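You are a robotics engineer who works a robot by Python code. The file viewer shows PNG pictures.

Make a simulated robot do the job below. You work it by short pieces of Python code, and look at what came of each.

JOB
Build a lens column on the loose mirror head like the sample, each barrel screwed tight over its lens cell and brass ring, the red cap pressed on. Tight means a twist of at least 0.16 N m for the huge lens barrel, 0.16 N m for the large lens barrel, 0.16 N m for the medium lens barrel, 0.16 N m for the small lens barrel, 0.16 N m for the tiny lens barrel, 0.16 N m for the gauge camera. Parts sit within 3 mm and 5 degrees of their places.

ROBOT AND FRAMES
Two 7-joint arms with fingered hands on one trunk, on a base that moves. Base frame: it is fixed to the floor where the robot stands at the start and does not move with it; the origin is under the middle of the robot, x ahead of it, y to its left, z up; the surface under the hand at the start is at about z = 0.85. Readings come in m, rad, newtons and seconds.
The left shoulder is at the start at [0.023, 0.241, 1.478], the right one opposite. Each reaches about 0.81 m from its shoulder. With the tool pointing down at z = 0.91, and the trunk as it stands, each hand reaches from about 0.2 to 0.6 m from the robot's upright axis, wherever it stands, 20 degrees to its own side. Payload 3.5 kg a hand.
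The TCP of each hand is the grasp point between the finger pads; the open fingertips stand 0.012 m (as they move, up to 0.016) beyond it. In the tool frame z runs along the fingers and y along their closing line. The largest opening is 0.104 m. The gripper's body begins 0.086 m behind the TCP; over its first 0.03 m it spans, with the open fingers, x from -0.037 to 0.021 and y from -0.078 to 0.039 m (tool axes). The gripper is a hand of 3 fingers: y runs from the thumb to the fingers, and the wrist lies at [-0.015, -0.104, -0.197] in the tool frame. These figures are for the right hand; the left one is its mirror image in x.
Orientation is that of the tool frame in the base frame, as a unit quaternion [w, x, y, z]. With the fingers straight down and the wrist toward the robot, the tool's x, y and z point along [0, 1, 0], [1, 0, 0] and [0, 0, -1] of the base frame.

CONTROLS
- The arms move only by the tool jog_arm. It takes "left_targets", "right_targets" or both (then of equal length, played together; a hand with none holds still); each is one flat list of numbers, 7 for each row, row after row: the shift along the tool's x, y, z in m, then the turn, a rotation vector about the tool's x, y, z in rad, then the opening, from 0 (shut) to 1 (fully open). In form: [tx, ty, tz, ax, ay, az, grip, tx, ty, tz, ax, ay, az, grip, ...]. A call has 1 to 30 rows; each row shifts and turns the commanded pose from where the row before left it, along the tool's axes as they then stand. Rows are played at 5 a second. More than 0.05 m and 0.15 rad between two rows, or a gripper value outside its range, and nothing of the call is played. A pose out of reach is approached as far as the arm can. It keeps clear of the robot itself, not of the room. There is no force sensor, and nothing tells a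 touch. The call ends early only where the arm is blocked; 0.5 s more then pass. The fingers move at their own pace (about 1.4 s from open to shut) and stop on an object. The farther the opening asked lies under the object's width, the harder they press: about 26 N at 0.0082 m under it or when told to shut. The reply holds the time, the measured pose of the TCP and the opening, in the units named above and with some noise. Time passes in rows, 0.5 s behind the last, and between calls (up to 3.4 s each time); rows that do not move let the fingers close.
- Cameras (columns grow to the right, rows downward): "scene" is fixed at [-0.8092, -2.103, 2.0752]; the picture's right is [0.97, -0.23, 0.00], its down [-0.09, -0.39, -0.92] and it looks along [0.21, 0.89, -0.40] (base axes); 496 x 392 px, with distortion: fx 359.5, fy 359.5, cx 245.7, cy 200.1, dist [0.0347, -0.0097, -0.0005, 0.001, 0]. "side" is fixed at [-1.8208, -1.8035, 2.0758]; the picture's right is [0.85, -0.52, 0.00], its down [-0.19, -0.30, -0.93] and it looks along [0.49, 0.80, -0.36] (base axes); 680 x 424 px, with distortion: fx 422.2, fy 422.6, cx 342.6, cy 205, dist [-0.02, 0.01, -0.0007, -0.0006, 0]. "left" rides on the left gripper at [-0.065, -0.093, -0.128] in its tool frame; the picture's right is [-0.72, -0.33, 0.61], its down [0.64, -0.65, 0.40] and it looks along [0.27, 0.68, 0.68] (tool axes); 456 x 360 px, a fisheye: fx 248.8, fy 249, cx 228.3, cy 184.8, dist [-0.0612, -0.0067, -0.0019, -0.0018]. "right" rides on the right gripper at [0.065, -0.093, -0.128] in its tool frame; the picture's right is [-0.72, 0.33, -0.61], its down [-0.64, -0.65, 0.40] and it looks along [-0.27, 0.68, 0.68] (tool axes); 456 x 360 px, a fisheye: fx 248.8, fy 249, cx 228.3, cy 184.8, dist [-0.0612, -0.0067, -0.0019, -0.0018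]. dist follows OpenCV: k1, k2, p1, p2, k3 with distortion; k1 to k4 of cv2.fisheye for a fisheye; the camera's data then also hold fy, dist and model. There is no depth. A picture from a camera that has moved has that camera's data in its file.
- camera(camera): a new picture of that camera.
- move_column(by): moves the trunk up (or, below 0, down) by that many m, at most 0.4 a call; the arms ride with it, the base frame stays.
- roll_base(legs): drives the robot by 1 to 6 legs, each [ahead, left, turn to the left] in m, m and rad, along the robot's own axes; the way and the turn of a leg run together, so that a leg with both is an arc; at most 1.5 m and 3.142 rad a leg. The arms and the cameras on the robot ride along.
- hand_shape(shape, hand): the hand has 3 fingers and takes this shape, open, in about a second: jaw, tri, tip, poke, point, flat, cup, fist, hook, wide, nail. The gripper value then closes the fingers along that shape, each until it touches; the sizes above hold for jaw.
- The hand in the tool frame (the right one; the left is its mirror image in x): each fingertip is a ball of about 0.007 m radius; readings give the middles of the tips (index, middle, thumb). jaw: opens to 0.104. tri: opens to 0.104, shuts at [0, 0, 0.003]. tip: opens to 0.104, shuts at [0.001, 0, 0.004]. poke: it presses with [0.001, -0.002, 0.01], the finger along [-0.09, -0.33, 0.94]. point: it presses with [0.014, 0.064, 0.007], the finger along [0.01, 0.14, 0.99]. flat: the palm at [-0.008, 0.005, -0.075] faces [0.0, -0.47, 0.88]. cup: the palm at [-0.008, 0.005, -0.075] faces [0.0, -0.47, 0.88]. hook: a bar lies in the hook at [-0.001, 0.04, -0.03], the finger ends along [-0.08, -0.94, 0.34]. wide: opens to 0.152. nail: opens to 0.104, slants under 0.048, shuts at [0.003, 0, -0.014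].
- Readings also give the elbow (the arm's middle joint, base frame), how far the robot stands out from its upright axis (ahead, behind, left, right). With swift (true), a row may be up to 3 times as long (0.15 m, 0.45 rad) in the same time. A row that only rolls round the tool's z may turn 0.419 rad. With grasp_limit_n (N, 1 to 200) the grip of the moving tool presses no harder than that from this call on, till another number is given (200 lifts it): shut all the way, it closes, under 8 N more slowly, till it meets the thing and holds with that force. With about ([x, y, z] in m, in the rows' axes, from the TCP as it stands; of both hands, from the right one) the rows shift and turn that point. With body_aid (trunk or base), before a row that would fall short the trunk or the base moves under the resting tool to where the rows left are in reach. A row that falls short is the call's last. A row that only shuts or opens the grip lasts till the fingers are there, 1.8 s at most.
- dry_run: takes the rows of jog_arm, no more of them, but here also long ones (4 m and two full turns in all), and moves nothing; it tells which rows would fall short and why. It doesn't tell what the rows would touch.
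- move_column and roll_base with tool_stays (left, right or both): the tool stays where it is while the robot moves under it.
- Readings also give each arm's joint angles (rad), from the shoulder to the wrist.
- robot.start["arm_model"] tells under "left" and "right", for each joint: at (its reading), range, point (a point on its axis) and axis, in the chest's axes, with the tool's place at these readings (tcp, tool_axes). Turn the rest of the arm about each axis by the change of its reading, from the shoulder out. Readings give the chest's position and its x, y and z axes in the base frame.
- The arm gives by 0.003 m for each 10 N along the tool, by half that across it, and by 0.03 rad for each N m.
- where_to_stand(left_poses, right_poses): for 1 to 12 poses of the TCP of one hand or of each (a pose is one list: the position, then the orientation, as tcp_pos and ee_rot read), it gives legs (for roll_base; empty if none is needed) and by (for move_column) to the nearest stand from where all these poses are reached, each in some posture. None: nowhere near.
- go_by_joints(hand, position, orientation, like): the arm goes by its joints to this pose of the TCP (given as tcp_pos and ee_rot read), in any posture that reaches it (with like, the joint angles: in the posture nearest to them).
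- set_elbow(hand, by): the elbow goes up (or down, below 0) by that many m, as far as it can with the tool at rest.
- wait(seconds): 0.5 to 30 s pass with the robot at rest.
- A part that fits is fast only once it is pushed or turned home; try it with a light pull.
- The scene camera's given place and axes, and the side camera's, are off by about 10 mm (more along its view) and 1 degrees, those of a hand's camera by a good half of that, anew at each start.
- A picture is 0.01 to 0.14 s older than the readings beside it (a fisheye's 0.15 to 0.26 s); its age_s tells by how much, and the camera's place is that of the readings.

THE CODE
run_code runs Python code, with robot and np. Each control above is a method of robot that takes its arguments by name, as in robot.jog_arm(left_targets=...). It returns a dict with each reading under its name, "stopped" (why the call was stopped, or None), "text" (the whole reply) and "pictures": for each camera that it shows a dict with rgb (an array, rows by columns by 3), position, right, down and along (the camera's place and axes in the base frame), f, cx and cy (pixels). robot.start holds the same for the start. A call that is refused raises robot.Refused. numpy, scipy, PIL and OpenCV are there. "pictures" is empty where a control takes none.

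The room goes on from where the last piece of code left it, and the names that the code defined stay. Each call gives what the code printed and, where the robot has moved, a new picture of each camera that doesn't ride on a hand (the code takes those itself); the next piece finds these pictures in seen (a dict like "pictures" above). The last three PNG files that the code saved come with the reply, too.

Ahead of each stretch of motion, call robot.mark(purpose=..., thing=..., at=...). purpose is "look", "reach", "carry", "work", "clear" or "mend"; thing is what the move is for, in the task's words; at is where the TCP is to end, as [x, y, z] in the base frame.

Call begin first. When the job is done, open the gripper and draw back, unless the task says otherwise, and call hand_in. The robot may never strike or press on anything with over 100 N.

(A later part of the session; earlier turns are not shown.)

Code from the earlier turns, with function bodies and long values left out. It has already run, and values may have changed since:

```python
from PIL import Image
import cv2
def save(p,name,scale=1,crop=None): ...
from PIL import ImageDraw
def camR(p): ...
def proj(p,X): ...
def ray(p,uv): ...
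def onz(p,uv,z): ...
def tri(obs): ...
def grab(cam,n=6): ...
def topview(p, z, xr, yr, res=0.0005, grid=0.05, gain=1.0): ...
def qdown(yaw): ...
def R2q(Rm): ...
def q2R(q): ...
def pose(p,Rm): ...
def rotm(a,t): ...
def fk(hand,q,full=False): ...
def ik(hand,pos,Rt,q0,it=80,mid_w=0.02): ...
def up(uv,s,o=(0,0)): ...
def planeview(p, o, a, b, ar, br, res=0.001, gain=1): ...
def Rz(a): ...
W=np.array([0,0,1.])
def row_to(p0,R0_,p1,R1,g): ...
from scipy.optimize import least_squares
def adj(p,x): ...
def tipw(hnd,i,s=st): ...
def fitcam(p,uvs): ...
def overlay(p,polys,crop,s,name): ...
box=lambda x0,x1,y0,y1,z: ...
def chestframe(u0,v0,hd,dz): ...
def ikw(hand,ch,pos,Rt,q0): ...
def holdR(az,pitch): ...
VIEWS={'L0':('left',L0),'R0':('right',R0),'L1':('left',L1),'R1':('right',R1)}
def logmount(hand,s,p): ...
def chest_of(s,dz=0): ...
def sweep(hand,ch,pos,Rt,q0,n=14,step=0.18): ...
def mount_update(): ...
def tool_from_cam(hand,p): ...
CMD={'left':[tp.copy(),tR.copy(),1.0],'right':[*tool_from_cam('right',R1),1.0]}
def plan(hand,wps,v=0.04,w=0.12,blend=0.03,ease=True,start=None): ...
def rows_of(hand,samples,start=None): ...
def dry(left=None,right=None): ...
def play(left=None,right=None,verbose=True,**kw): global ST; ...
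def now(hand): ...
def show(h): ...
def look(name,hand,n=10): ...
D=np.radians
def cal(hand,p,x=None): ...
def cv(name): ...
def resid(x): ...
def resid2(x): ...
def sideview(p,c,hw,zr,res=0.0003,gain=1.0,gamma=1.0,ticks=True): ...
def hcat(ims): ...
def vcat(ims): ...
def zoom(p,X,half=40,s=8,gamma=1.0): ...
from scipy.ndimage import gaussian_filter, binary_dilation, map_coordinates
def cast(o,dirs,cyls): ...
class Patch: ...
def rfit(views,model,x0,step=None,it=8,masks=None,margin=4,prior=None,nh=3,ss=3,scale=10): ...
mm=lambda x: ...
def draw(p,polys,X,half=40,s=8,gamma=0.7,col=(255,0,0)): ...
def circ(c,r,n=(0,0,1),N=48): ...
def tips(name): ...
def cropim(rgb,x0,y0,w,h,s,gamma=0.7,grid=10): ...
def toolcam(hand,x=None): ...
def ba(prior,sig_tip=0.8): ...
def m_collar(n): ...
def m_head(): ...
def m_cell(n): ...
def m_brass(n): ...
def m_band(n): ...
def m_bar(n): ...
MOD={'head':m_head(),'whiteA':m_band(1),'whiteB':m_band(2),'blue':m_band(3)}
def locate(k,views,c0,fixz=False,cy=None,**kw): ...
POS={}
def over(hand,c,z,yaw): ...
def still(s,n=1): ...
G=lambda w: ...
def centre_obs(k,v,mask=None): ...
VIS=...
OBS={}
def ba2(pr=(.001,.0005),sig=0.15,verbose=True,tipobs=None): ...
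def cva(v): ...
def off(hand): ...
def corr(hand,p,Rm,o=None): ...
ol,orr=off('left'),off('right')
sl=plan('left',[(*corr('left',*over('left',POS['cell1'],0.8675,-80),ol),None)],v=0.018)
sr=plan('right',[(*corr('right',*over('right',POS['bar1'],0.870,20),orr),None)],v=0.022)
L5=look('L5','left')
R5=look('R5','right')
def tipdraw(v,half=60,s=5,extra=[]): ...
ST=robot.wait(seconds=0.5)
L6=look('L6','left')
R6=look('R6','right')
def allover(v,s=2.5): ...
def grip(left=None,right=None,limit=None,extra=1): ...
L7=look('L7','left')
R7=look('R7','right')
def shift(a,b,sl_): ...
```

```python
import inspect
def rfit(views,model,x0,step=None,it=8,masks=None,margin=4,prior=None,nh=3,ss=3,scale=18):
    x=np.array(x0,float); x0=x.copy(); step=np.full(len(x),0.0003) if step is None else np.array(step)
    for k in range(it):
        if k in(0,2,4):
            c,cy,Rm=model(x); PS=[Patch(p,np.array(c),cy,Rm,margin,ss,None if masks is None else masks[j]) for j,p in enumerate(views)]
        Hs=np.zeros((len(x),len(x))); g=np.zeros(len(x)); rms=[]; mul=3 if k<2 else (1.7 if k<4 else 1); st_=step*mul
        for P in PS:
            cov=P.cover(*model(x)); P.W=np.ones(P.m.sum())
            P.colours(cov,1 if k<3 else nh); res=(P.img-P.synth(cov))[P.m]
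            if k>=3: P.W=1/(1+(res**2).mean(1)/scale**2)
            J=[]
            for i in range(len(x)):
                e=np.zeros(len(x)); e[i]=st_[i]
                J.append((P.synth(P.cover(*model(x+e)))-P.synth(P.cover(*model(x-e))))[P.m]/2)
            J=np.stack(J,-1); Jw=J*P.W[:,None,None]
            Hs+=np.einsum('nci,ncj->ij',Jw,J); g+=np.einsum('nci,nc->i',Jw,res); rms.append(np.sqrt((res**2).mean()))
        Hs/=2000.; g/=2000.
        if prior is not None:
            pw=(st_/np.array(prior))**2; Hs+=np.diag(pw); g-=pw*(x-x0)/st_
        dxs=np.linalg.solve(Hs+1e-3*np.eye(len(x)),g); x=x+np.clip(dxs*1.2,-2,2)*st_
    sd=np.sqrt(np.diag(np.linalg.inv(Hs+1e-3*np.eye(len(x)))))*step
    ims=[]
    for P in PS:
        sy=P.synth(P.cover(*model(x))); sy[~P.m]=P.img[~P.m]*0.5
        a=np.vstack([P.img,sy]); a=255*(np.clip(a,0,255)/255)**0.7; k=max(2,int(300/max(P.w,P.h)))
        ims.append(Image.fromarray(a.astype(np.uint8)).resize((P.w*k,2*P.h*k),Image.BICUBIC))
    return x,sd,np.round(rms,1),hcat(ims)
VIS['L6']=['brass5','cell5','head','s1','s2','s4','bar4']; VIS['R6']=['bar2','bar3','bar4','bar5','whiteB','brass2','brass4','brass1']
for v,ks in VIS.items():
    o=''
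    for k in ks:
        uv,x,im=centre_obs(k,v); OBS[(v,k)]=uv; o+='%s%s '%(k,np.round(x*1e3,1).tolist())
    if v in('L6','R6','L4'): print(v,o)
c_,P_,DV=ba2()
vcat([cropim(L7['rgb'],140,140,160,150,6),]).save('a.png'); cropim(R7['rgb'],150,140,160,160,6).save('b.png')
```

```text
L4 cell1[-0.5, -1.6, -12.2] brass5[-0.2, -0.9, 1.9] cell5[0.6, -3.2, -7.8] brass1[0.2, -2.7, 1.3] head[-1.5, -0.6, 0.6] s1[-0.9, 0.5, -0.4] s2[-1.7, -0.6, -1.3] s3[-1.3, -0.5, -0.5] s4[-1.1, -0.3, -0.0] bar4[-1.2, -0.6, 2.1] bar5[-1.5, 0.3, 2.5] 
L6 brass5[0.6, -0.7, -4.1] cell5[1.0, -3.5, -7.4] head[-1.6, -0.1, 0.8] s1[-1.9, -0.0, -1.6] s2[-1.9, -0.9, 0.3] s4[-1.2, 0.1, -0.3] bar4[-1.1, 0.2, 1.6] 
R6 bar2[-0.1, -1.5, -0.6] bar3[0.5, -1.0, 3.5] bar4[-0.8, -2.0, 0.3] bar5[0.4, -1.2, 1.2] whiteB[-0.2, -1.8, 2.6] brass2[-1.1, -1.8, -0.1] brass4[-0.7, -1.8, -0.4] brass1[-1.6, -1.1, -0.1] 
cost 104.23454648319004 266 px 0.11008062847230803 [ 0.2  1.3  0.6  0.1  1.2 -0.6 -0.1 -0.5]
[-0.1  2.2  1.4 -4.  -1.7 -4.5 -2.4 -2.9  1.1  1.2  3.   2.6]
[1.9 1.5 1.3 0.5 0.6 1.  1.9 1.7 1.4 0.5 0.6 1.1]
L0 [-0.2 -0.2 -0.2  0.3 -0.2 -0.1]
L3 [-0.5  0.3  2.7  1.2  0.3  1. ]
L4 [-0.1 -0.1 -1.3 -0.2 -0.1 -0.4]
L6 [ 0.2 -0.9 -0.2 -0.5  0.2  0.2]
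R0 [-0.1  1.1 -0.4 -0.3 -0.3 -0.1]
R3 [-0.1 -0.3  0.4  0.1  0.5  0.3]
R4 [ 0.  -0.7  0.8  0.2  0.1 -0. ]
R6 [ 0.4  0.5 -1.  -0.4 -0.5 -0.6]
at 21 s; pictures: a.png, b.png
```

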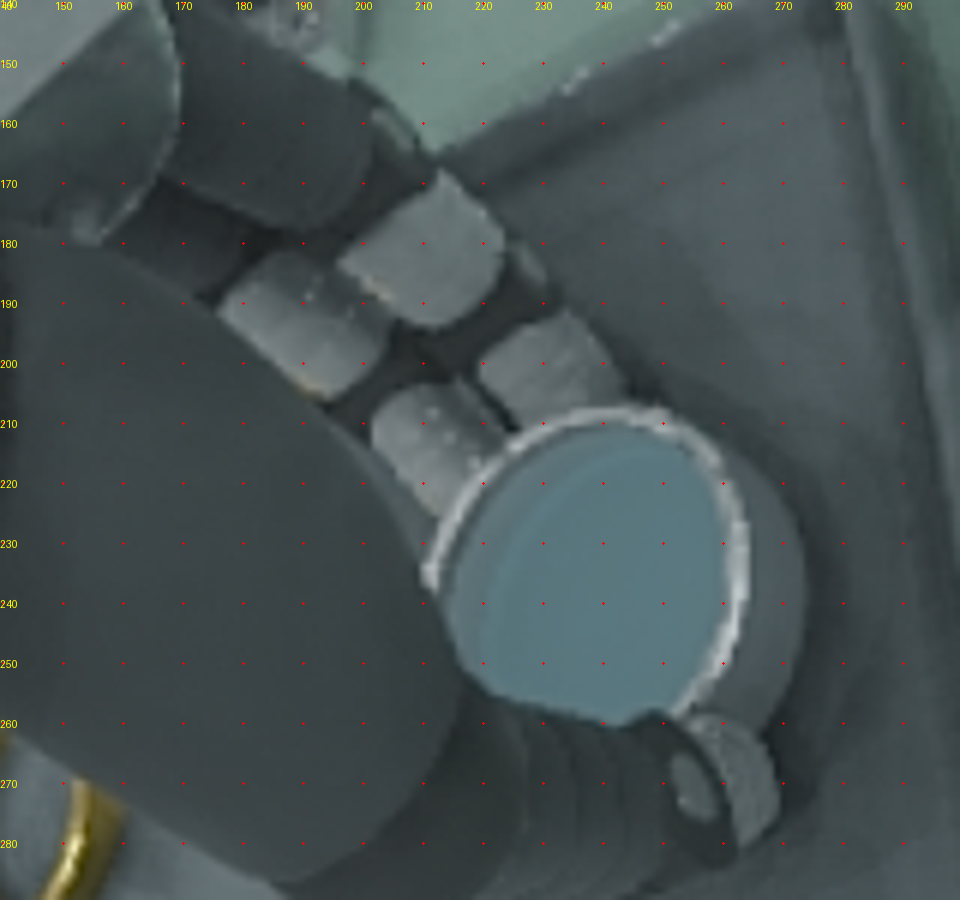

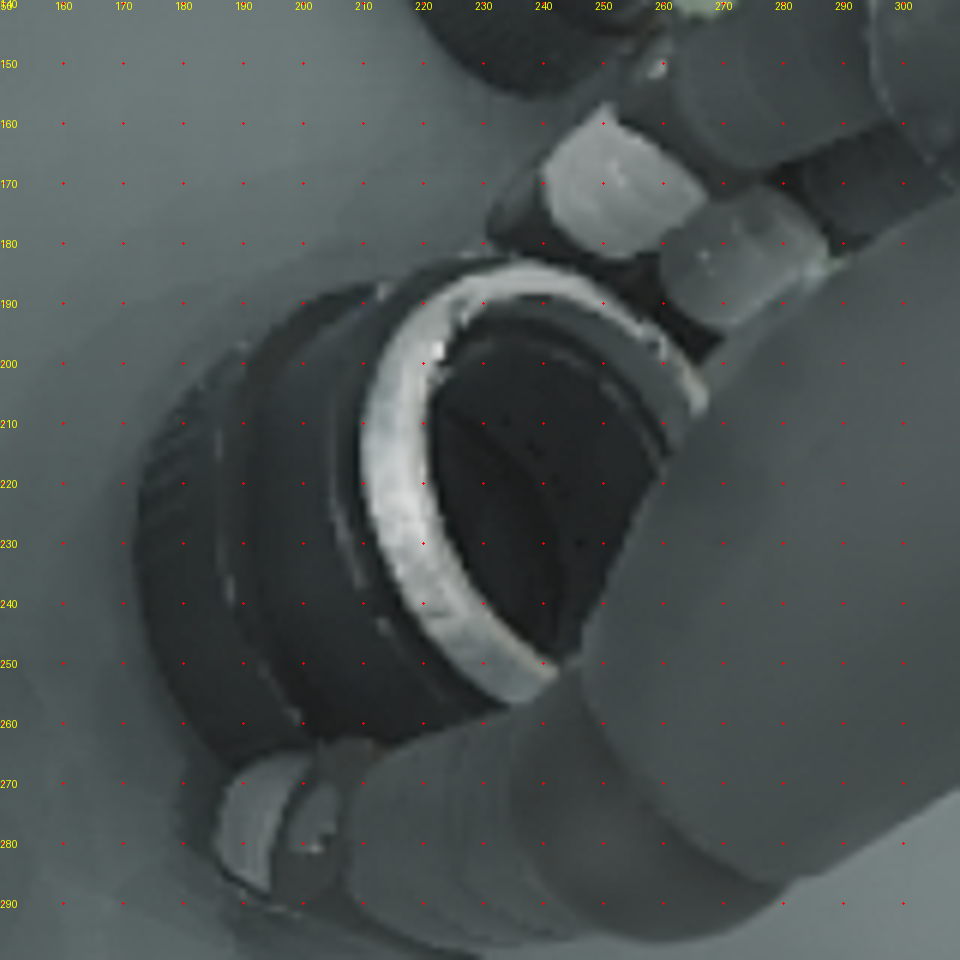

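```python
def chan(p,kind):
    a=np.asarray(p['rgb'],np.float32)
    if kind=='lum': return a.mean(2)
    if kind=='red': return a[...,0]
    if kind=='brass': return (a[...,0]+a[...,1])/2-a[...,2]
    if kind=='blue': return a[...,2]-a[...,0]
    if kind=='cap': return a[...,0]-(a[...,1]+a[...,2])/2
def axes_of(n):
    n=np.array(n,float); n/=np.linalg.norm(n); a=np.array([1.,0,0])-n*n[0]; a/=np.linalg.norm(a); return a,np.cross(n,a),n
def efit(views,model,x0,prior,masks=None,ws=(4,3,2,1.5,1.2),N=72,thr=4,show_s=7,ret_all=False):
    """model(x)->list of (centre,normal,r,type,side,chan); type: 'ridge', +1 (brighter outside), -1 (brighter inside), 0 either; side: 'all','near','far'"""
    x=np.array(x0,float); x0=x.copy(); ph=np.linspace(0,2*np.pi,N,endpoint=False); CH={}
    def pts(c):
        a,b,n=axes_of(c[1]); e=np.cos(ph)[:,None]*a+np.sin(ph)[:,None]*b; return np.array(c[0])+c[2]*e,e
    for w in ws:
        obs=[]; M=model(x)
        for j,p in enumerate(views):
            for i,c in enumerate(M):
                if len(c)>6 and j not in c[6]: continue
                if (j,c[5]) not in CH: CH[j,c[5]]=chan(p,c[5])
                X,e=pts(c); uv=proj(p,X); t=np.roll(uv,-1,0)-np.roll(uv,1,0); seg=np.linalg.norm(t,axis=1)/2; t/=2*seg[:,None]; nn=np.c_[t[:,1],-t[:,0]]
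                nn*=np.sign(((uv-uv.mean(0))*nn).sum(1))[:,None]
                dcam=np.array(p['position'])-X; fac=(dcam*e).sum(1)/np.linalg.norm(dcam,axis=1)
                ok={'all':fac>-9,'near':fac>0.0,'far':fac<0.0}[c[4]]&(uv[:,0]>3)&(uv[:,0]<452)&(uv[:,1]>3)&(uv[:,1]<356)
                if masks is not None and masks[j] is not None:
                    ui=np.clip(np.round(uv).astype(int),0,[455,359]); ok&=~masks[j][ui[:,1],ui[:,0]]
                s=np.arange(-w-4,w+4.01,0.25); pr=0
                for tt in(-0.8,0,0.8):
                    S=uv[:,None,:]+s[None,:,None]*nn[:,None,:]+tt*t[:,None,:]
                    pr=pr+cv2.remap(CH[j,c[5]],S[...,0].astype(np.float32),S[...,1].astype(np.float32),cv2.INTER_CUBIC)/3
                if c[3]=='ridge': rs=-gaussian_filter(pr,(0,4.4),order=(0,2))*16*2
                else:
                    rs=gaussian_filter(pr,(0,2.4),order=(0,1))*4; rs=np.abs(rs) if c[3]==0 else rs*c[3]
                rs=rs[:,15:-15]; ss_=s[15:-15]; k=np.argmax(rs[:,1:-1],1)+1; ar=np.arange(N)
                y0,y1,y2=rs[ar,k-1],rs[ar,k],rs[ar,k+1]; ok&=(y1>=y0)&(y1>=y2)&(y1>thr)
                d=ss_[k]+0.25*0.5*(y0-y2)/np.minimum(y0-2*y1+y2,-1e-6)
                wt=np.sqrt(np.clip(y1/15,0,1)*np.clip(seg/2,0,1))
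                obs.append((j,i,ok,(uv+d[:,None]*nn)[ok],nn[ok],wt[ok]))
        def f(x):
            M=model(x); return np.concatenate([((proj(views[j],pts(M[i])[0][ok])-q)*nn).sum(1)*wt/0.3 for j,i,ok,q,nn,wt in obs]+[(x-x0)/np.array(prior)])
        sol=least_squares(f,x,loss='cauchy',f_scale=max(1.0,w/1.2),x_scale=1e-3,diff_step=None); x=sol.x
    sd=np.sqrt(np.diag(np.linalg.inv(sol.jac.T@sol.jac))); ims=[]; M=model(x)
    for j,p in enumerate(views):
        U_=np.concatenate([proj(p,pts(c)[0]) for c in M]); cen=(U_.min(0)+U_.max(0))/2; half=int(min(90,(U_.max(0)-U_.min(0)).max()/2+8)); s=max(2,int(190/half)); x0_,y0_=np.round(cen).astype(int)-half
        im=Image.fromarray((255*(np.clip(p['rgb'],0,255)/255)**0.7).astype(np.uint8)).crop((x0_,y0_,x0_+2*half,y0_+2*half)).resize((2*half*s,2*half*s),Image.BICUBIC); d=ImageDraw.Draw(im)
        for jj,i,ok,q,nn,wt in obs:
            if jj!=j: continue
            for a in (proj(p,pts(M[i])[0])-[x0_,y0_]+.5)*s-.5: d.point(tuple(a),fill=(255,0,0)); d.point((a[0]+1,a[1]),fill=(255,0,0))
            for a in (q-[x0_,y0_]+.5)*s-.5: d.ellipse([a[0]-1,a[1]-1,a[0]+1,a[1]+1],fill=(0,255,0))
        ims.append(im)
    r_=sol.fun[:-len(x)]
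    return x,sd,(len(r_),round(float(np.median(np.abs(r_))*1.48*0.3),2)),hcat(ims)
def thumbmask(v,grow=2):
    hand,p=VIEWS[v] if isinstance(v,str) else v; s=p.get('st',robot.start); tip=proj(toolcam(hand),np.array(s[hand+'_fingertips'][2])); m=np.zeros((360,456),np.uint8)
    if hand=='left': base=[(0,150),(125,175),(155,180),(177,191),(198,212),(210,235),(217,252),(200,300),(120,250),(0,330)]; k=[(217,252),(186,288)]
    else: base=[(456,140),(330,163),(305,173),(285,185),(267,203),(255,226),(246,249),(256,290),(336,250),(456,330)]; k=[(246,249),(272,290)]
    cv2.fillPoly(m,[np.array(base,np.int32)],1); sg=1 if hand=='left' else -1
    pts=np.array(k+[tip+[-10*sg,-12],tip+[2*sg,-11],tip+[12*sg,-2],tip+[10*sg,12],tip+[-18*sg,22]]); cv2.fillConvexPoly(m,cv2.convexHull(np.round(pts).astype(np.int32)),1)
    return binary_dilation(m>0,iterations=grow)
ims=[]
for k,vs in[('cell1',['L3','L4','L6','R3','R4']),('cell5',['L0','L4','L6'])]:
    x,sd,q,im=efit([cva(v) for v in vs],lambda x:[(x[:3],W,x[3],'ridge','all','red')],[*POS[k]+[0,0,.003],MOD[k][0][0]-.001],[.01]*4,masks=[thumbmask(v) for v in vs]); print(k,mm(x),mm(sd),q); ims.append(im)
vcat(ims).save('a.png')
```

```text
cell1 [ 567.96 -315.56  867.36   22.8 ] [0.11 0.1  0.17 0.06] (286, 0.44)
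cell5 [ 577.99 -242.69  872.29    7.46] [0.38 0.06 0.59 0.05] (216, 0.15)
at 21 s; pictures: a.png
```

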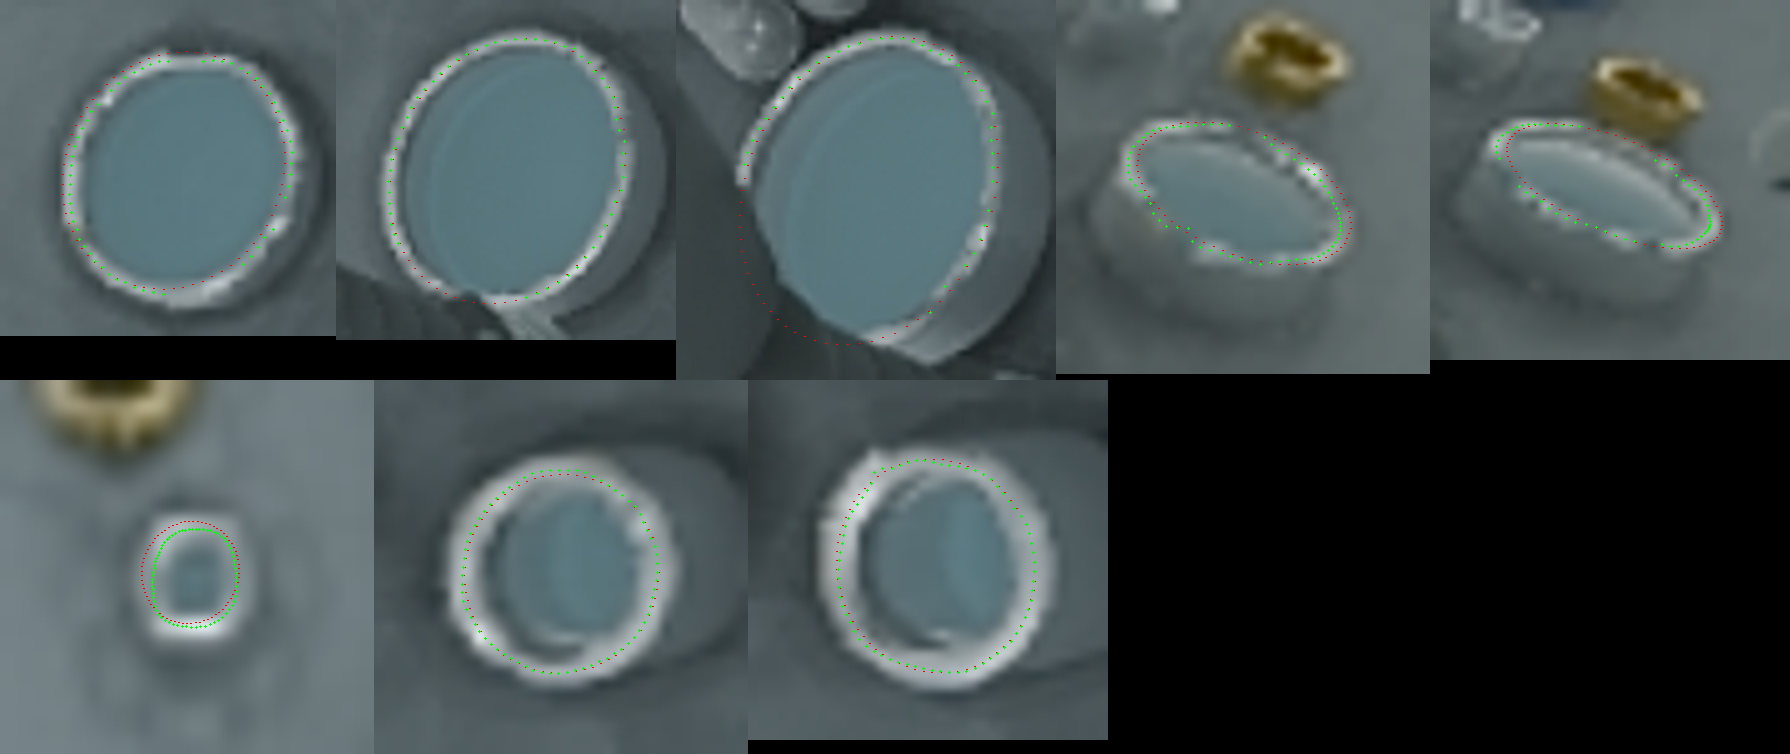

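```python
CAL=c_; POS.update(P_)
def e_collar(c,ri,ro,rb,h,n=W):
    c=np.array(c); n=np.array(n,float)
    return [(c,n,ri,1,'all','lum'),(c,n,ro,-1,'far','lum'),(c-h*n,n,rb,-1,'near','lum')]
ims=[]
for k,vs in[('head',['L3','L4','L6','R3']),('bar2',['R4','R6']),('bar3',['R3','R4','R6']),('bar1',['R3','R4','R6'])]:
    m=MOD[k][0]; n=len(vs)
    def f(x):
        out=[]
        for j in range(n): out+=[c+([j],) for c in e_collar([x[4+2*j],x[5+2*j],POS[k][2]],*x[:4])]
        return out
    x,sd,q,im=efit([cva(v) for v in vs],f,[m[1],m[0],m[0],0.0047]+list(POS[k][:2])*n,[.003]*(4+2*n),masks=[thumbmask(v) for v in vs],ws=(2.5,2,1.5,1.2)); print(k,mm(x),q); ims.append(im)
vcat(ims).save('a.png')
```

```text
head [  24.37   27.59   27.44    5.03  408.15 -367.25  408.34 -367.57  408.4
 -367.08  408.31 -367.06] (525, 0.2)
bar2 [  16.59   19.82   20.1     4.7   277.92 -624.57  278.01 -624.59] (283, 0.17)
bar3 [  13.04   15.83   15.94    5.1   298.82 -532.06  298.8  -531.99  298.8
 -532.2 ] (426, 0.15)
bar1 [  20.7    23.75   23.92    4.93  372.11 -649.28  372.28 -649.39  372.59
 -649.23] (361, 0.2)
at 21 s; pictures: a.png
```

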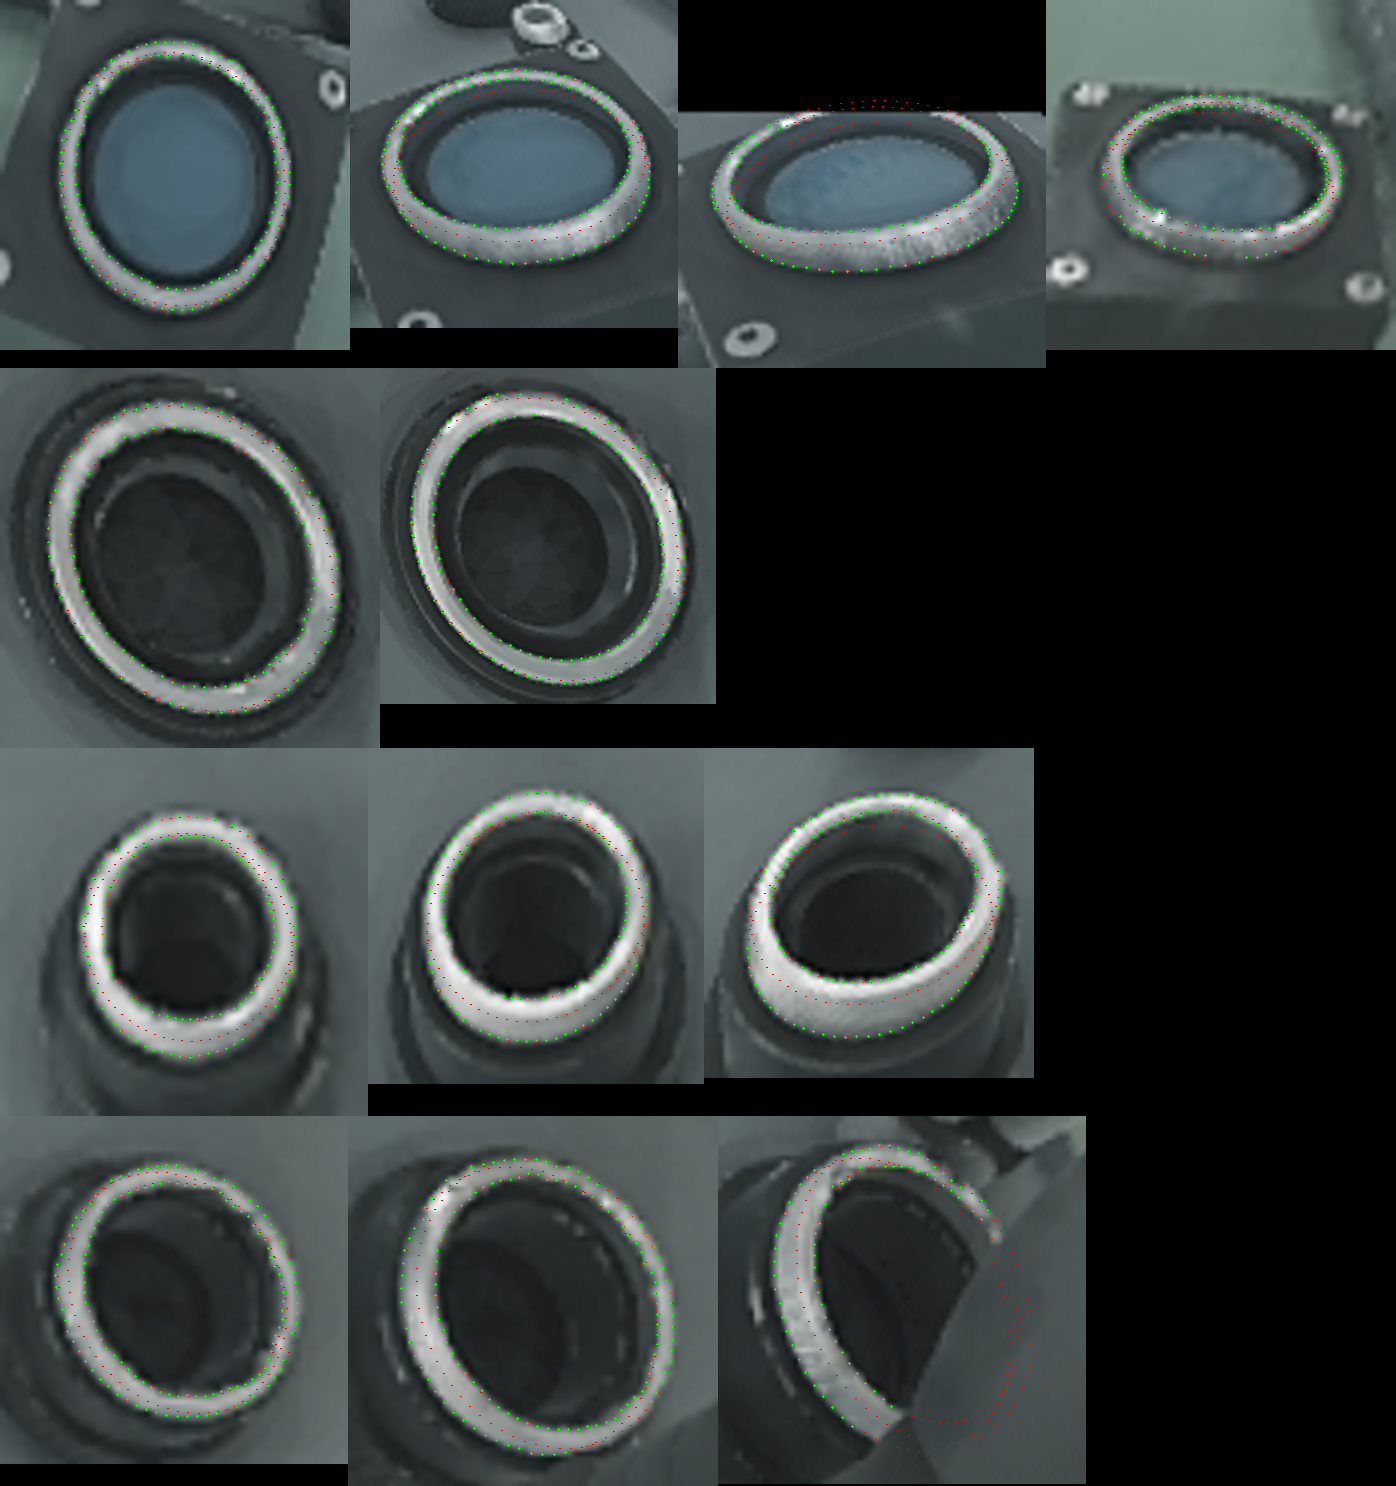

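```python
STEP=0.00385
def EM(k,c,n=W):
    c=np.array(c,float); n=np.array(n,float); k=k.split('@')[0]
    if k=='head' or k.startswith('bar'):
        i=0 if k=='head' else int(k[3]); return e_collar(c,0.0245-STEP*i,0.0276-STEP*i,0.0276-STEP*i,0.005,n)
    if k.startswith('cell'): return [(c,n,0.0228-STEP*(int(k[4])-1),'ridge','all','red')]
    if k.startswith('brass'):
        d=STEP*(int(k[5])-1); return [(c,n,BR[0]-d,1,'all','red'),(c,n,BR[1]-d,-1,'all','red')]
    d=STEP*{'whiteA':0,'whiteB':1,'blue':2}[k]; ch='blue' if k=='blue' else 'lum'
    return [(c,n,BD[0]-d,1,'near',ch),(c,n,BD[1]-d,-1,'far',ch)]
BR=[0.0242,0.0278]; BD=[0.0282,0.0331]
def centre_obs2(k,v,c=None,p=None):
    p=p or cva(v); c=POS[k] if c is None else c; d=c-p['position']; d/=np.linalg.norm(d); a=np.cross(d,[0.1,0.2,1]); a/=np.linalg.norm(a); b=np.cross(d,a)
    x,sd,q,im=efit([p],lambda x:EM(k,c+x[0]*a+x[1]*b+x[2]*d),[0,0,0],[.01,.01,.003],masks=[thumbmask(v)],ws=(3,2,1.5,1.2))
    return proj(p,c+x[0]*a+x[1]*b),x,im
POS['cell5'][2]=0.869; POS['cell1'][2]=0.868
VIS['L6']+=['cell1','brass2']; VIS['R6']+=['bar1']; VIS['L4']+=['brass2']
for it in range(2):
    for v,ks in VIS.items():
        o=''
        for k in ks:
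            if k[0]=='s': continue
            uv,x,im=centre_obs2(k,v); OBS[(v,k)]=uv; o+='%s%s '%(k,np.round(x*1e3,1).tolist())
        if it: print(v,o)
    CAL,P_,DV=ba2(verbose=it==1); POS.update(P_)
for k in P_: print(k,mm(P_[k]))
```

```text
L0 cell1[0.3, 0.4, 5.2] brass5[-0.3, 0.2, 0.1] brass2[-0.5, -0.1, -1.3] brass4[0.1, -0.1, -0.3] brass1[-0.1, -0.2, -0.3] whiteA[-0.1, -0.1, 9.0] blue[0.4, -0.4, 8.2] cell2[2.2, -4.3, 0.8] cell3[1.3, -3.3, 0.5] cell5[0.2, 0.2, 0.6] 
R0 cell1[0.2, -0.2, 1.1] brass5[0.3, -0.0, -0.1] brass2[-0.3, 0.1, 0.6] brass4[0.1, -0.2, -1.0] brass1[-0.5, -0.2, 1.1] whiteA[0.3, 0.0, 4.8] blue[-0.1, 0.0, 12.8] head[-0.2, -0.1, 3.7] whiteB[0.3, -0.4, 1.9] bar5[0.0, 0.1, 8.4] bar2[-0.2, -0.1, 5.7] 
L3 cell1[0.1, 0.2, 0.7] brass5[0.0, 0.2, 1.3] brass2[-0.1, -0.1, 1.5] brass4[-0.0, 0.0, 2.1] head[0.1, -0.0, 1.8] whiteB[-0.1, 0.0, 3.5] bar1[-0.2, 0.0, 3.4] bar4[0.0, 0.0, 2.0] 
R3 cell1[0.3, -0.1, 4.7] brass5[0.2, -0.1, 0.0] brass2[-0.1, 0.4, -0.2] brass4[-0.3, 0.1, -0.4] brass1[0.0, -0.3, 0.5] whiteA[-0.2, 0.0, 1.7] blue[-0.6, 0.1, 0.7] head[0.1, -0.0, 7.2] whiteB[-0.1, 0.0, 4.1] bar1[-0.0, 0.1, 0.5] bar2[-0.0, 0.0, 0.6] bar3[0.1, 0.0, 0.5] bar4[-0.0, 0.0, 3.1] bar5[0.1, 0.0, 2.2] 
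L4 cell1[0.0, 0.1, 0.0] brass5[-0.1, -0.1, 0.8] cell5[0.0, -0.1, -6.9] brass1[0.2, 0.1, 2.1] head[-0.1, -0.1, 1.3] bar4[-0.1, -0.1, 0.1] bar5[-0.1, 0.0, -0.7] brass2[0.1, -0.0, -1.8] 
R4 cell1[0.1, -0.2, 3.2] brass5[-0.2, 0.1, 0.2] brass2[-0.0, 0.0, 0.7] brass4[-0.0, -0.1, 0.6] brass1[-0.2, 0.2, 1.3] whiteB[0.0, 0.0, 2.0] bar1[0.1, 0.1, -0.2] bar2[-0.0, -0.0, 0.9] bar3[-0.0, -0.0, 0.2] bar4[0.0, 0.0, -3.3] bar5[-0.0, -0.1, 0.6] 
L6 brass5[0.1, -0.0, 0.0] cell5[-0.0, -0.0, -4.0] head[0.0, 0.1, 1.1] bar4[0.1, 0.2, -0.2] cell1[-0.1, -0.0, -0.8] brass2[0.1, 0.1, 0.4] 
R6 bar2[0.0, 0.0, 0.9] bar3[-0.0, 0.0, -0.3] bar4[-0.0, -0.1, -3.9] bar5[-0.1, 0.0, -1.1] whiteB[-0.0, 0.0, 2.0] brass2[0.0, -0.1, 0.2] brass4[0.1, 0.2, -0.3] brass1[0.1, 0.1, 0.4] bar1[-0.0, -0.1, -0.1] 
cost 74.7571146188337 274 px 0.07734782896685259 [ 0.1  1.2  0.5 -0.   1.1 -0.5 -0.2 -0.4]
[-2.2  3.6  2.3 -3.7 -1.2 -3.8 -3.  -4.1 -1.1  1.   3.   3.1]
[1.7 1.4 1.2 0.5 0.5 1.  1.8 1.6 1.3 0.5 0.5 1.1]
L0 [-0.7  0.2 -0.4  0.  -0.3 -0.1]
L3 [ 0.3 -1.   0.   1.6  0.5  1.6]
L4 [-0.1 -0.2 -0.6 -0.2 -0.  -0.5]
L6 [-0.1  0.3  1.  -0.5 -0.1  0.1]
R0 [ 0.1  1.5 -0.6 -0.1 -0.1 -0.2]
R3 [-0.3 -0.4  0.6  0.1  0.4  0.4]
R4 [ 0.  -1.2  0.7  0.2  0.1 -0. ]
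R6 [ 0.5  0.5 -0.8 -0.3 -0.5 -0.5]
bar1 [ 372.43 -649.12  893.43]
bar2 [ 278.45 -624.37  894.51]
bar3 [ 299.59 -531.59  893.42]
bar4 [ 458.92 -591.69  893.74]
bar5 [ 334.41 -447.66  893.69]
blue [ 628.94 -177.63  865.84]
brass1 [ 801.44 -329.    863.2 ]
brass2 [ 690.61 -327.7   862.98]
brass4 [ 628.91 -376.19  862.97]
brass5 [ 616.55 -259.07  862.61]
cell1 [ 567.48 -315.15  868.35]
cell5 [ 579.62 -243.11  868.63]
head [ 409.22 -366.95  925.57]
s1 [ 451.34 -346.09  920.3 ]
s2 [ 429.57 -409.05  921.05]
s3 [ 367.05 -387.47  921.22]
s4 [ 388.75 -324.98  921.32]
whiteA [ 733.52 -236.43  865.98]
whiteB [ 436.37 -483.95  864.86]
at 21 s; pictures: none, as the robot has not moved
```

```python
def nrm(a,b): v=np.array([a,b,1.]); return v/np.linalg.norm(v)
def held(k,v,c0,pz=0.001,pt=0.05,n0=(0,0),extra=None):
    p=cv(v); x,sd,q,im=efit([p],lambda x:EM(k,x[:3],nrm(x[3],x[4]))+([] if extra is None else extra(x[:3],nrm(x[3],x[4]))),[*c0,*n0],[.01,.01,pz,pt,pt],masks=[thumbmask(v)],ws=(5,3,2,1.5,1.2))
    tp_,Rt=tool_from_cam(*VIEWS[v]); print(k,'world',mm(x[:3]),'tilt mrad',mm(x[3:]),'sd',mm(sd),q,'in tool',mm(Rt.T@(x[:3]-tp_)),mm(Rt.T@nrm(x[3],x[4]))[:2])
    return x,Rt.T@(x[:3]-tp_),im
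x1,hl,i1=held('cell1','L7',POS['cell1']); x2,hr,i2=held('bar1','R7',POS['bar1'])
_=held('cell1','L6',POS['cell1']); _=held('bar1','R6',POS['bar1'])
hcat([i1,i2]).save('a.png')
pL=CMD['left'][0]; pR=CMD['right'][0]
yl=-115
Rl=corr('left',[0,0,0],qdown(D(yl)))[1]
tgt=np.r_[POS['head'][:2],POS['head'][2]+0.015+0.010]-qdown(D(yl))@hl
sl=plan('left',[(pL+[0,0,0.05],None,None),((pL+tgt)/2*[1,1,0]+[0.02,0.005,0.965],qdown(D(-100)),None),(corr('left',tgt,Rl)[0]+[0,0,0.012],Rl,None),(corr('left',tgt,Rl)[0],Rl,None)],v=0.03)
sr=plan('right',[(pR+[0,0,0.075],None,None),([0.325,-0.525,0.965],qdown(D(5)),None)],v=0.03)
dry(sl,sr); print(tgt,len(sl),len(sr))
```

```text
cell1 world [ 567.21 -312.29  868.02] tilt mrad [-19.14  -8.15] sd [ 0.55  0.75  1.11 11.66 12.38] (40, 0.14) in tool [ 2.62 -3.02 -0.86] [-16.68   1.61]
bar1 world [ 370.32 -648.62  895.99] tilt mrad [ 6.6  23.43] sd [0.85 0.08 0.9  7.76 9.78] (77, 0.2) in tool [  0.59  -2.94 -26.72] [21.42 17.49]
cell1 world [ 568.   -315.4   868.24] tilt mrad [-12.49 -11.19] sd [ 0.48  0.68  0.97 11.43 11.57] (44, 0.25) in tool [ 2.91  0.18 -1.11] [-11.07   5.7 ]
bar1 world [ 371.59 -648.46  895.44] tilt mrad [ 7.17 18.12] sd [0.74 0.08 0.79 7.21 9.42] (80, 0.2) in tool [  0.27  -1.77 -26.  ] [16.25 16.79]
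dry every row is in reach
dry every row is in reach
[ 0.40557209 -0.36857746  0.94970971] 10 8
at 21 s; pictures: scene, side, a.png
```

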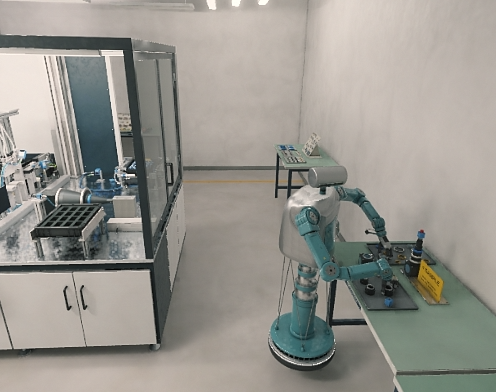

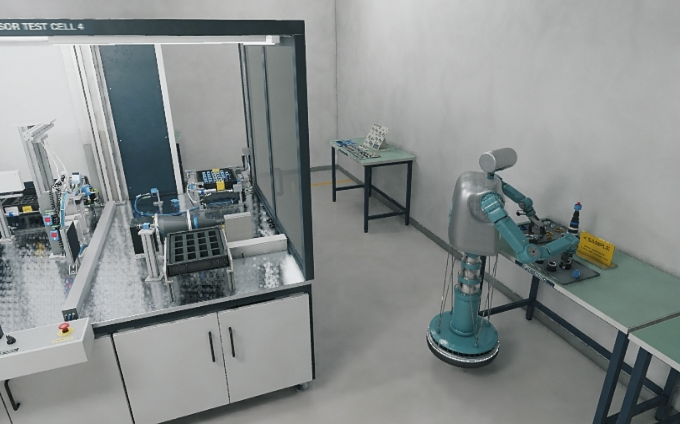

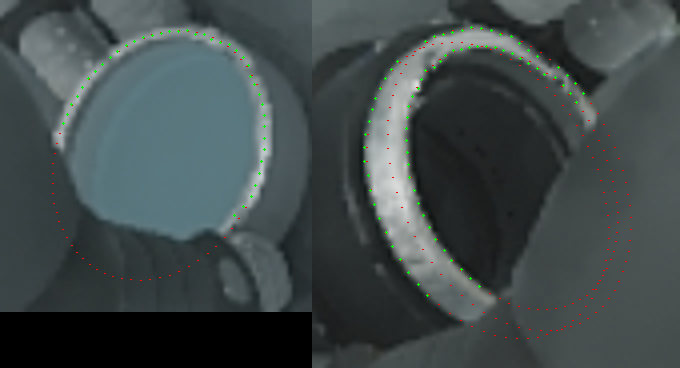

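```python
def settle():
    global ST
    ST=robot.wait(seconds=0.5)
robot.mark(purpose='carry',thing='lens cell for the huge lens barrel',at=[0.406,-0.369,0.936])
play(still(sl,1),still(sr,1),verbose=False); settle(); show('left'); show('right')
L8=look('L8','left'); R8=look('R8','right')
save(L8,'a.png',2.5); save(R8,'b.png',2.5)
```

```text
left t 23.6 pos [ 0.4047 -0.3697  0.95  ] meas-cmd mm [ 1.3 -0.3  0.3] rot mrad [ 4.6 -0.8 -0.1] w 0.0393 q [ 0.99  1.03 -1.22  2.35  1.16 -0.99  0.02]
right t 23.6 pos [ 0.3261 -0.5239  0.9636] meas-cmd mm [ 1.1  1.1 -1.4] rot mrad [2.8 0.4 2.7] w 0.0555 q [ 0.7   0.45 -0.83  2.22  0.7  -1.53  0.29]
at 24 s; pictures: scene, side, a.png, b.png
```

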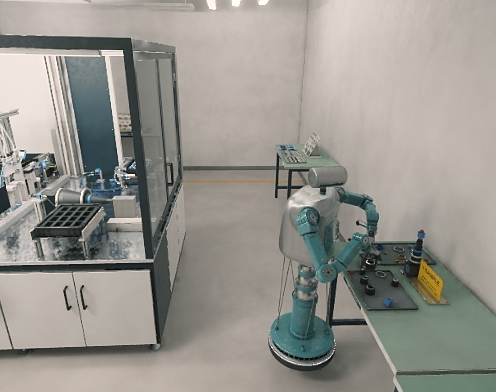

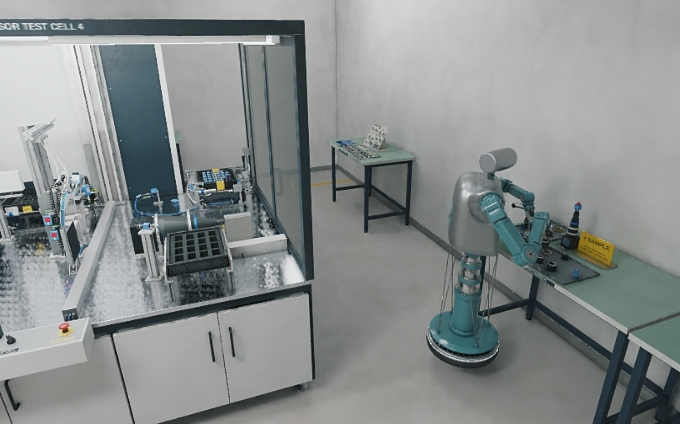

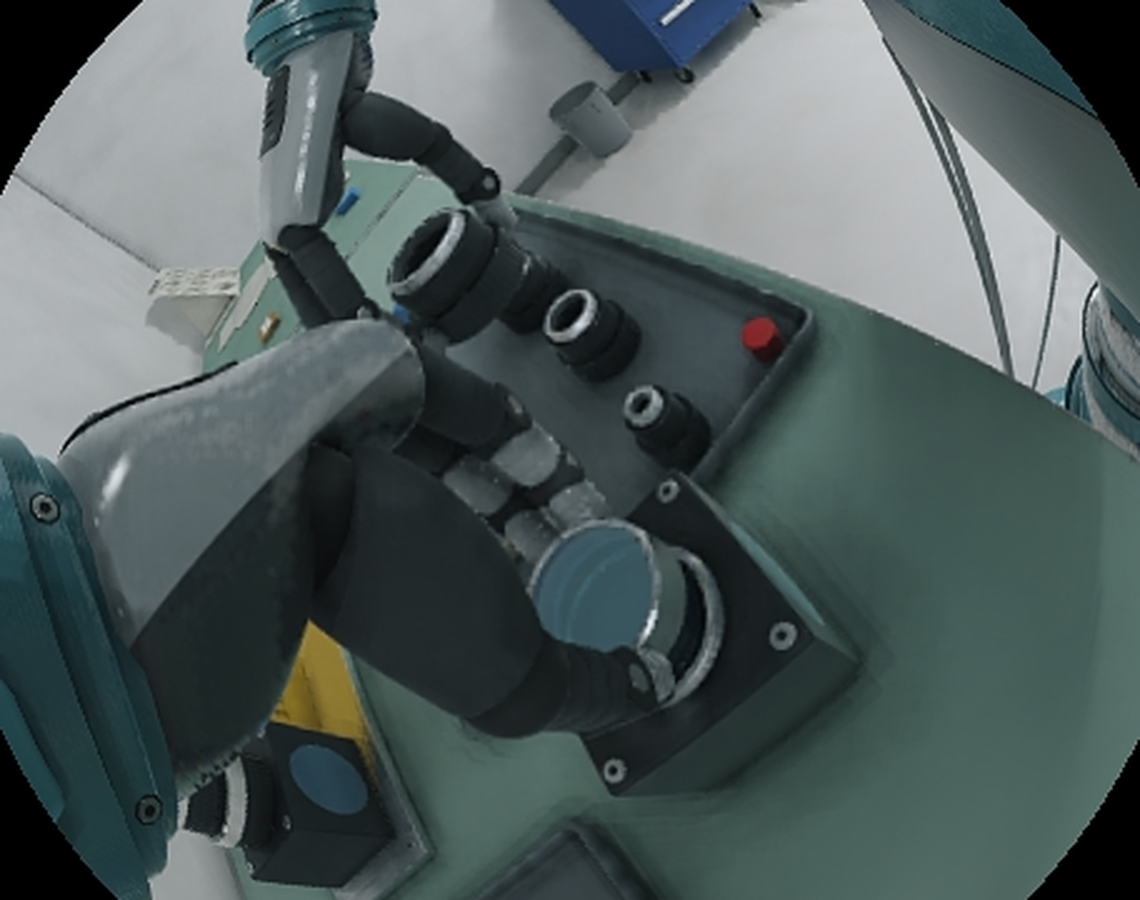

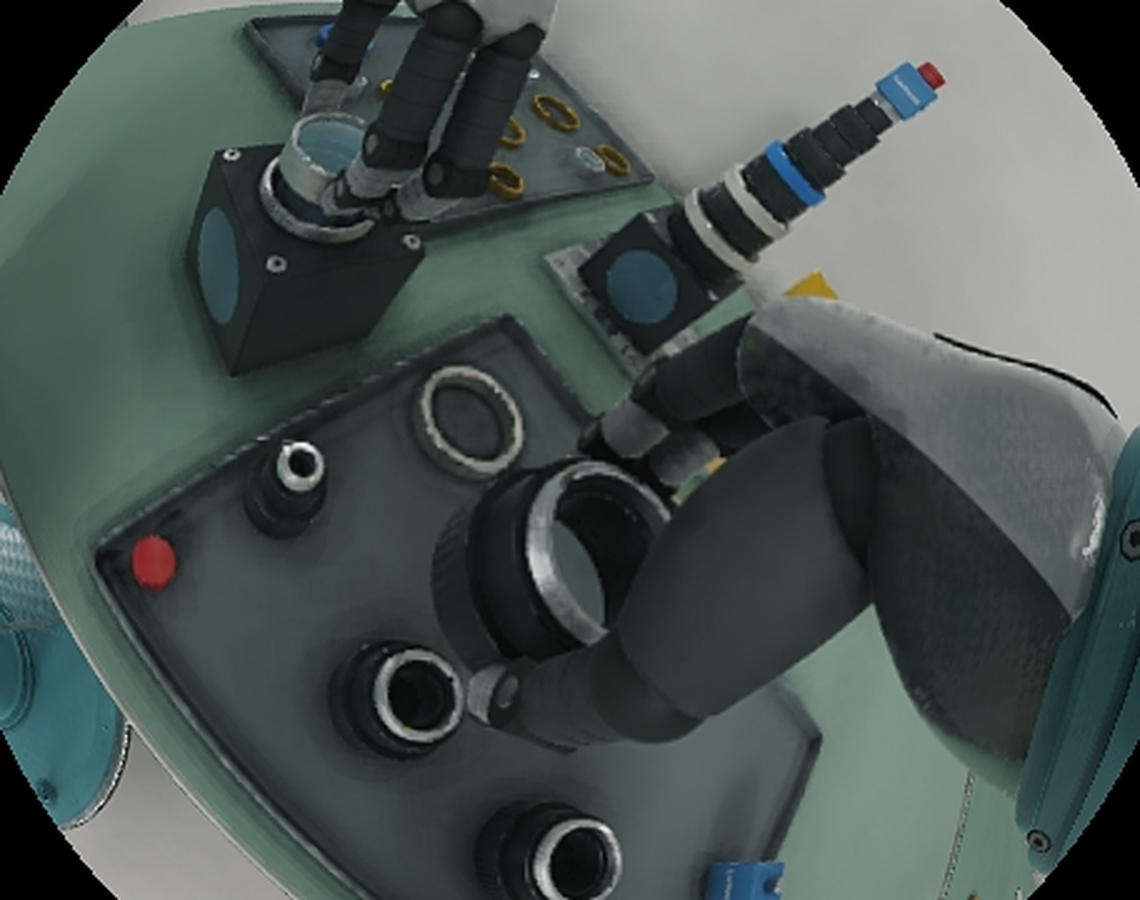

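```python
def hand_caps(hand,v):
    p=VIEWS[v][1]; tp_,Rt=tool_from_cam(hand,p); T=np.array(p['st'][hand+'_fingertips']); out=[]
    for i,t in enumerate(T):
        if i<2: ch=[t,t+[0,0.014,-0.009],t+[0,0.024,-0.026],np.array([t[0]*1.6,0.035,-0.075])]; rr=[0.008,0.0105,0.0115,0.012]
        else: ch=[t,t+[0,-0.005,-0.016],np.array([0,t[1]*0.5-0.028,-0.05]),np.array([0,-0.035,-0.09])]; rr=[0.009,0.010,0.012,0.017]
        for a,b,r0,r1 in zip(ch[:-1],ch[1:],rr[:-1],rr[1:]):
            for s in np.linspace(0,1,6): out.append((tp_+Rt@(a+(b-a)*s),r0+(r1-r0)*s,i))
    return out
def capmask(p,caps,behind=None,grow=1):
    m=np.zeros((360,456),np.uint8)
    for c,r,i in caps:
        if behind is not None and np.linalg.norm(c-p['position'])>np.linalg.norm(behind-p['position'])+0.005: continue
        u=proj(p,circ(c,r,c-p['position'],16))
        if np.abs(u).max()<2000: cv2.fillConvexPoly(m,np.round(u*16).astype(np.int32),1,shift=4)
    return binary_dilation(m>0,iterations=grow)
def cylmask(p,c,r,h,n=W,grow=2):
    m=np.zeros((360,456),np.uint8); u=np.r_[proj(p,circ(c,r,n)),proj(p,circ(np.array(c)-h*np.array(n),r,n))]
    cv2.fillConvexPoly(m,cv2.convexHull(np.round(u*16).astype(np.int32)),1,shift=4); return binary_dilation(m>0,iterations=grow) if grow else m>0
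VIS['L8']=['s1','s3','s4','bar3','bar5']; VIS['R8']=['s2','s3','s4','bar3','bar5','bar2','whiteB','brass1']
def addview(v,verbose=True):
    o=''
    for k in VIS[v]:
        uv,x,im=(centre_obs if k[0]=='s' else centre_obs2)(k,v); OBS[(v,k)]=uv; o+='%s%s '%(k,np.round(x*1e3,1).tolist())
    if verbose: print(v,o)
addview('L8'); addview('R8')
CAL,P_,DV=ba2(); POS.update(P_)
pl_,pr_=cva('L8'),cva('R8'); tp_,Rt=tool_from_cam('left',L8); c0=tp_+Rt@hl
capsL=hand_caps('left','L8')
mk=[thumbmask('L8'),capmask(pr_,capsL,c0)]
x,sd,q,i1=efit([pl_,pr_],lambda x:EM('cell1',x[:3],nrm(x[3],x[4])),[*c0,0,0],[.01,.01,.01,.05,.05],masks=mk); print('cell',mm(x),mm(sd),q,mm(Rt.T@(x[:3]-tp_))); cc=x
mk2=[m|cylmask(p,x[:3],0.024,0.015) for m,p in zip(mk,[pl_,pr_])]
x,sd,q,i2=efit([pl_,pr_],lambda x:EM('head',x[:3]),POS['head'],[.01,.01,.01],masks=mk2); print('collar',mm(x),mm(sd),q,mm(POS['head']))
def maskshow(p,m,X,half=50,s=5):
    q=dict(p); q['rgb']=p['rgb']*(1-m[...,None]*np.array([0,0.35,0.35])); return zoom(q,X,half,s,0.7)
vcat([i1,i2,hcat([maskshow(pl_,mk2[0],c0),maskshow(pr_,mk2[1],c0)])]).save('a.png')
```

```text
L8 s1[-0.3, -1.5, -0.5] s3[-0.9, 0.2, 0.4] s4[-1.1, -0.1, -1.2] bar3[-0.8, 0.0, -0.8] bar5[-0.8, 0.7, -2.5] 
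R8 s2[0.2, -0.6, -0.2] s3[0.2, -0.4, -0.1] s4[0.7, -0.4, -0.4] bar3[-0.4, -0.4, 0.3] bar5[0.1, -0.6, -2.9] bar2[-0.9, 0.4, 0.9] whiteB[0.1, -0.5, 3.0] brass1[0.7, 0.0, 2.3] 
cost 89.52563897574974 312 px 0.08631154070968705 [ 0.2  1.   0.5 -0.1  0.9 -0.6 -0.3 -0.5]
[-3.2  3.5  2.5 -3.8 -0.9 -3.1 -2.9 -4.3 -1.1  1.1  3.   3.5]
[1.6 1.2 1.2 0.4 0.5 0.7 1.6 1.5 1.2 0.5 0.5 0.9]
L0 [-0.9  0.4 -0.5  0.  -0.4 -0.1]
L3 [ 0.3 -1.  -0.1  1.7  0.5  1.8]
L4 [ 0.1 -0.8 -0.8 -0.   0.1 -0.3]
L6 [ 0.1  0.1  0.8 -0.2  0.   0.3]
L8 [-0.1  0.9  0.5 -0.4 -0.1 -0.3]
R0 [ 0.6  1.1 -1.1  0.1 -0.  -0.4]
R3 [-0.3 -0.3  0.4  0.1  0.4  0.5]
R4 [ 0.  -1.2  0.5  0.3  0.   0. ]
R6 [ 0.3  0.4 -1.  -0.3 -0.6 -0.5]
R8 [-0.3  0.2  0.8 -0.5 -0.1  0.1]
cell [ 408.28 -368.3   950.34   22.07    5.22] [0.09 0.09 0.09 5.99 4.25] (77, 0.21) [ 2.58 -2.81 -0.36]
collar [ 409.88 -367.12  925.19] [0.09 0.06 0.11] (98, 0.16) [ 409.83 -367.02  925.28]
at 24 s; pictures: a.png
```

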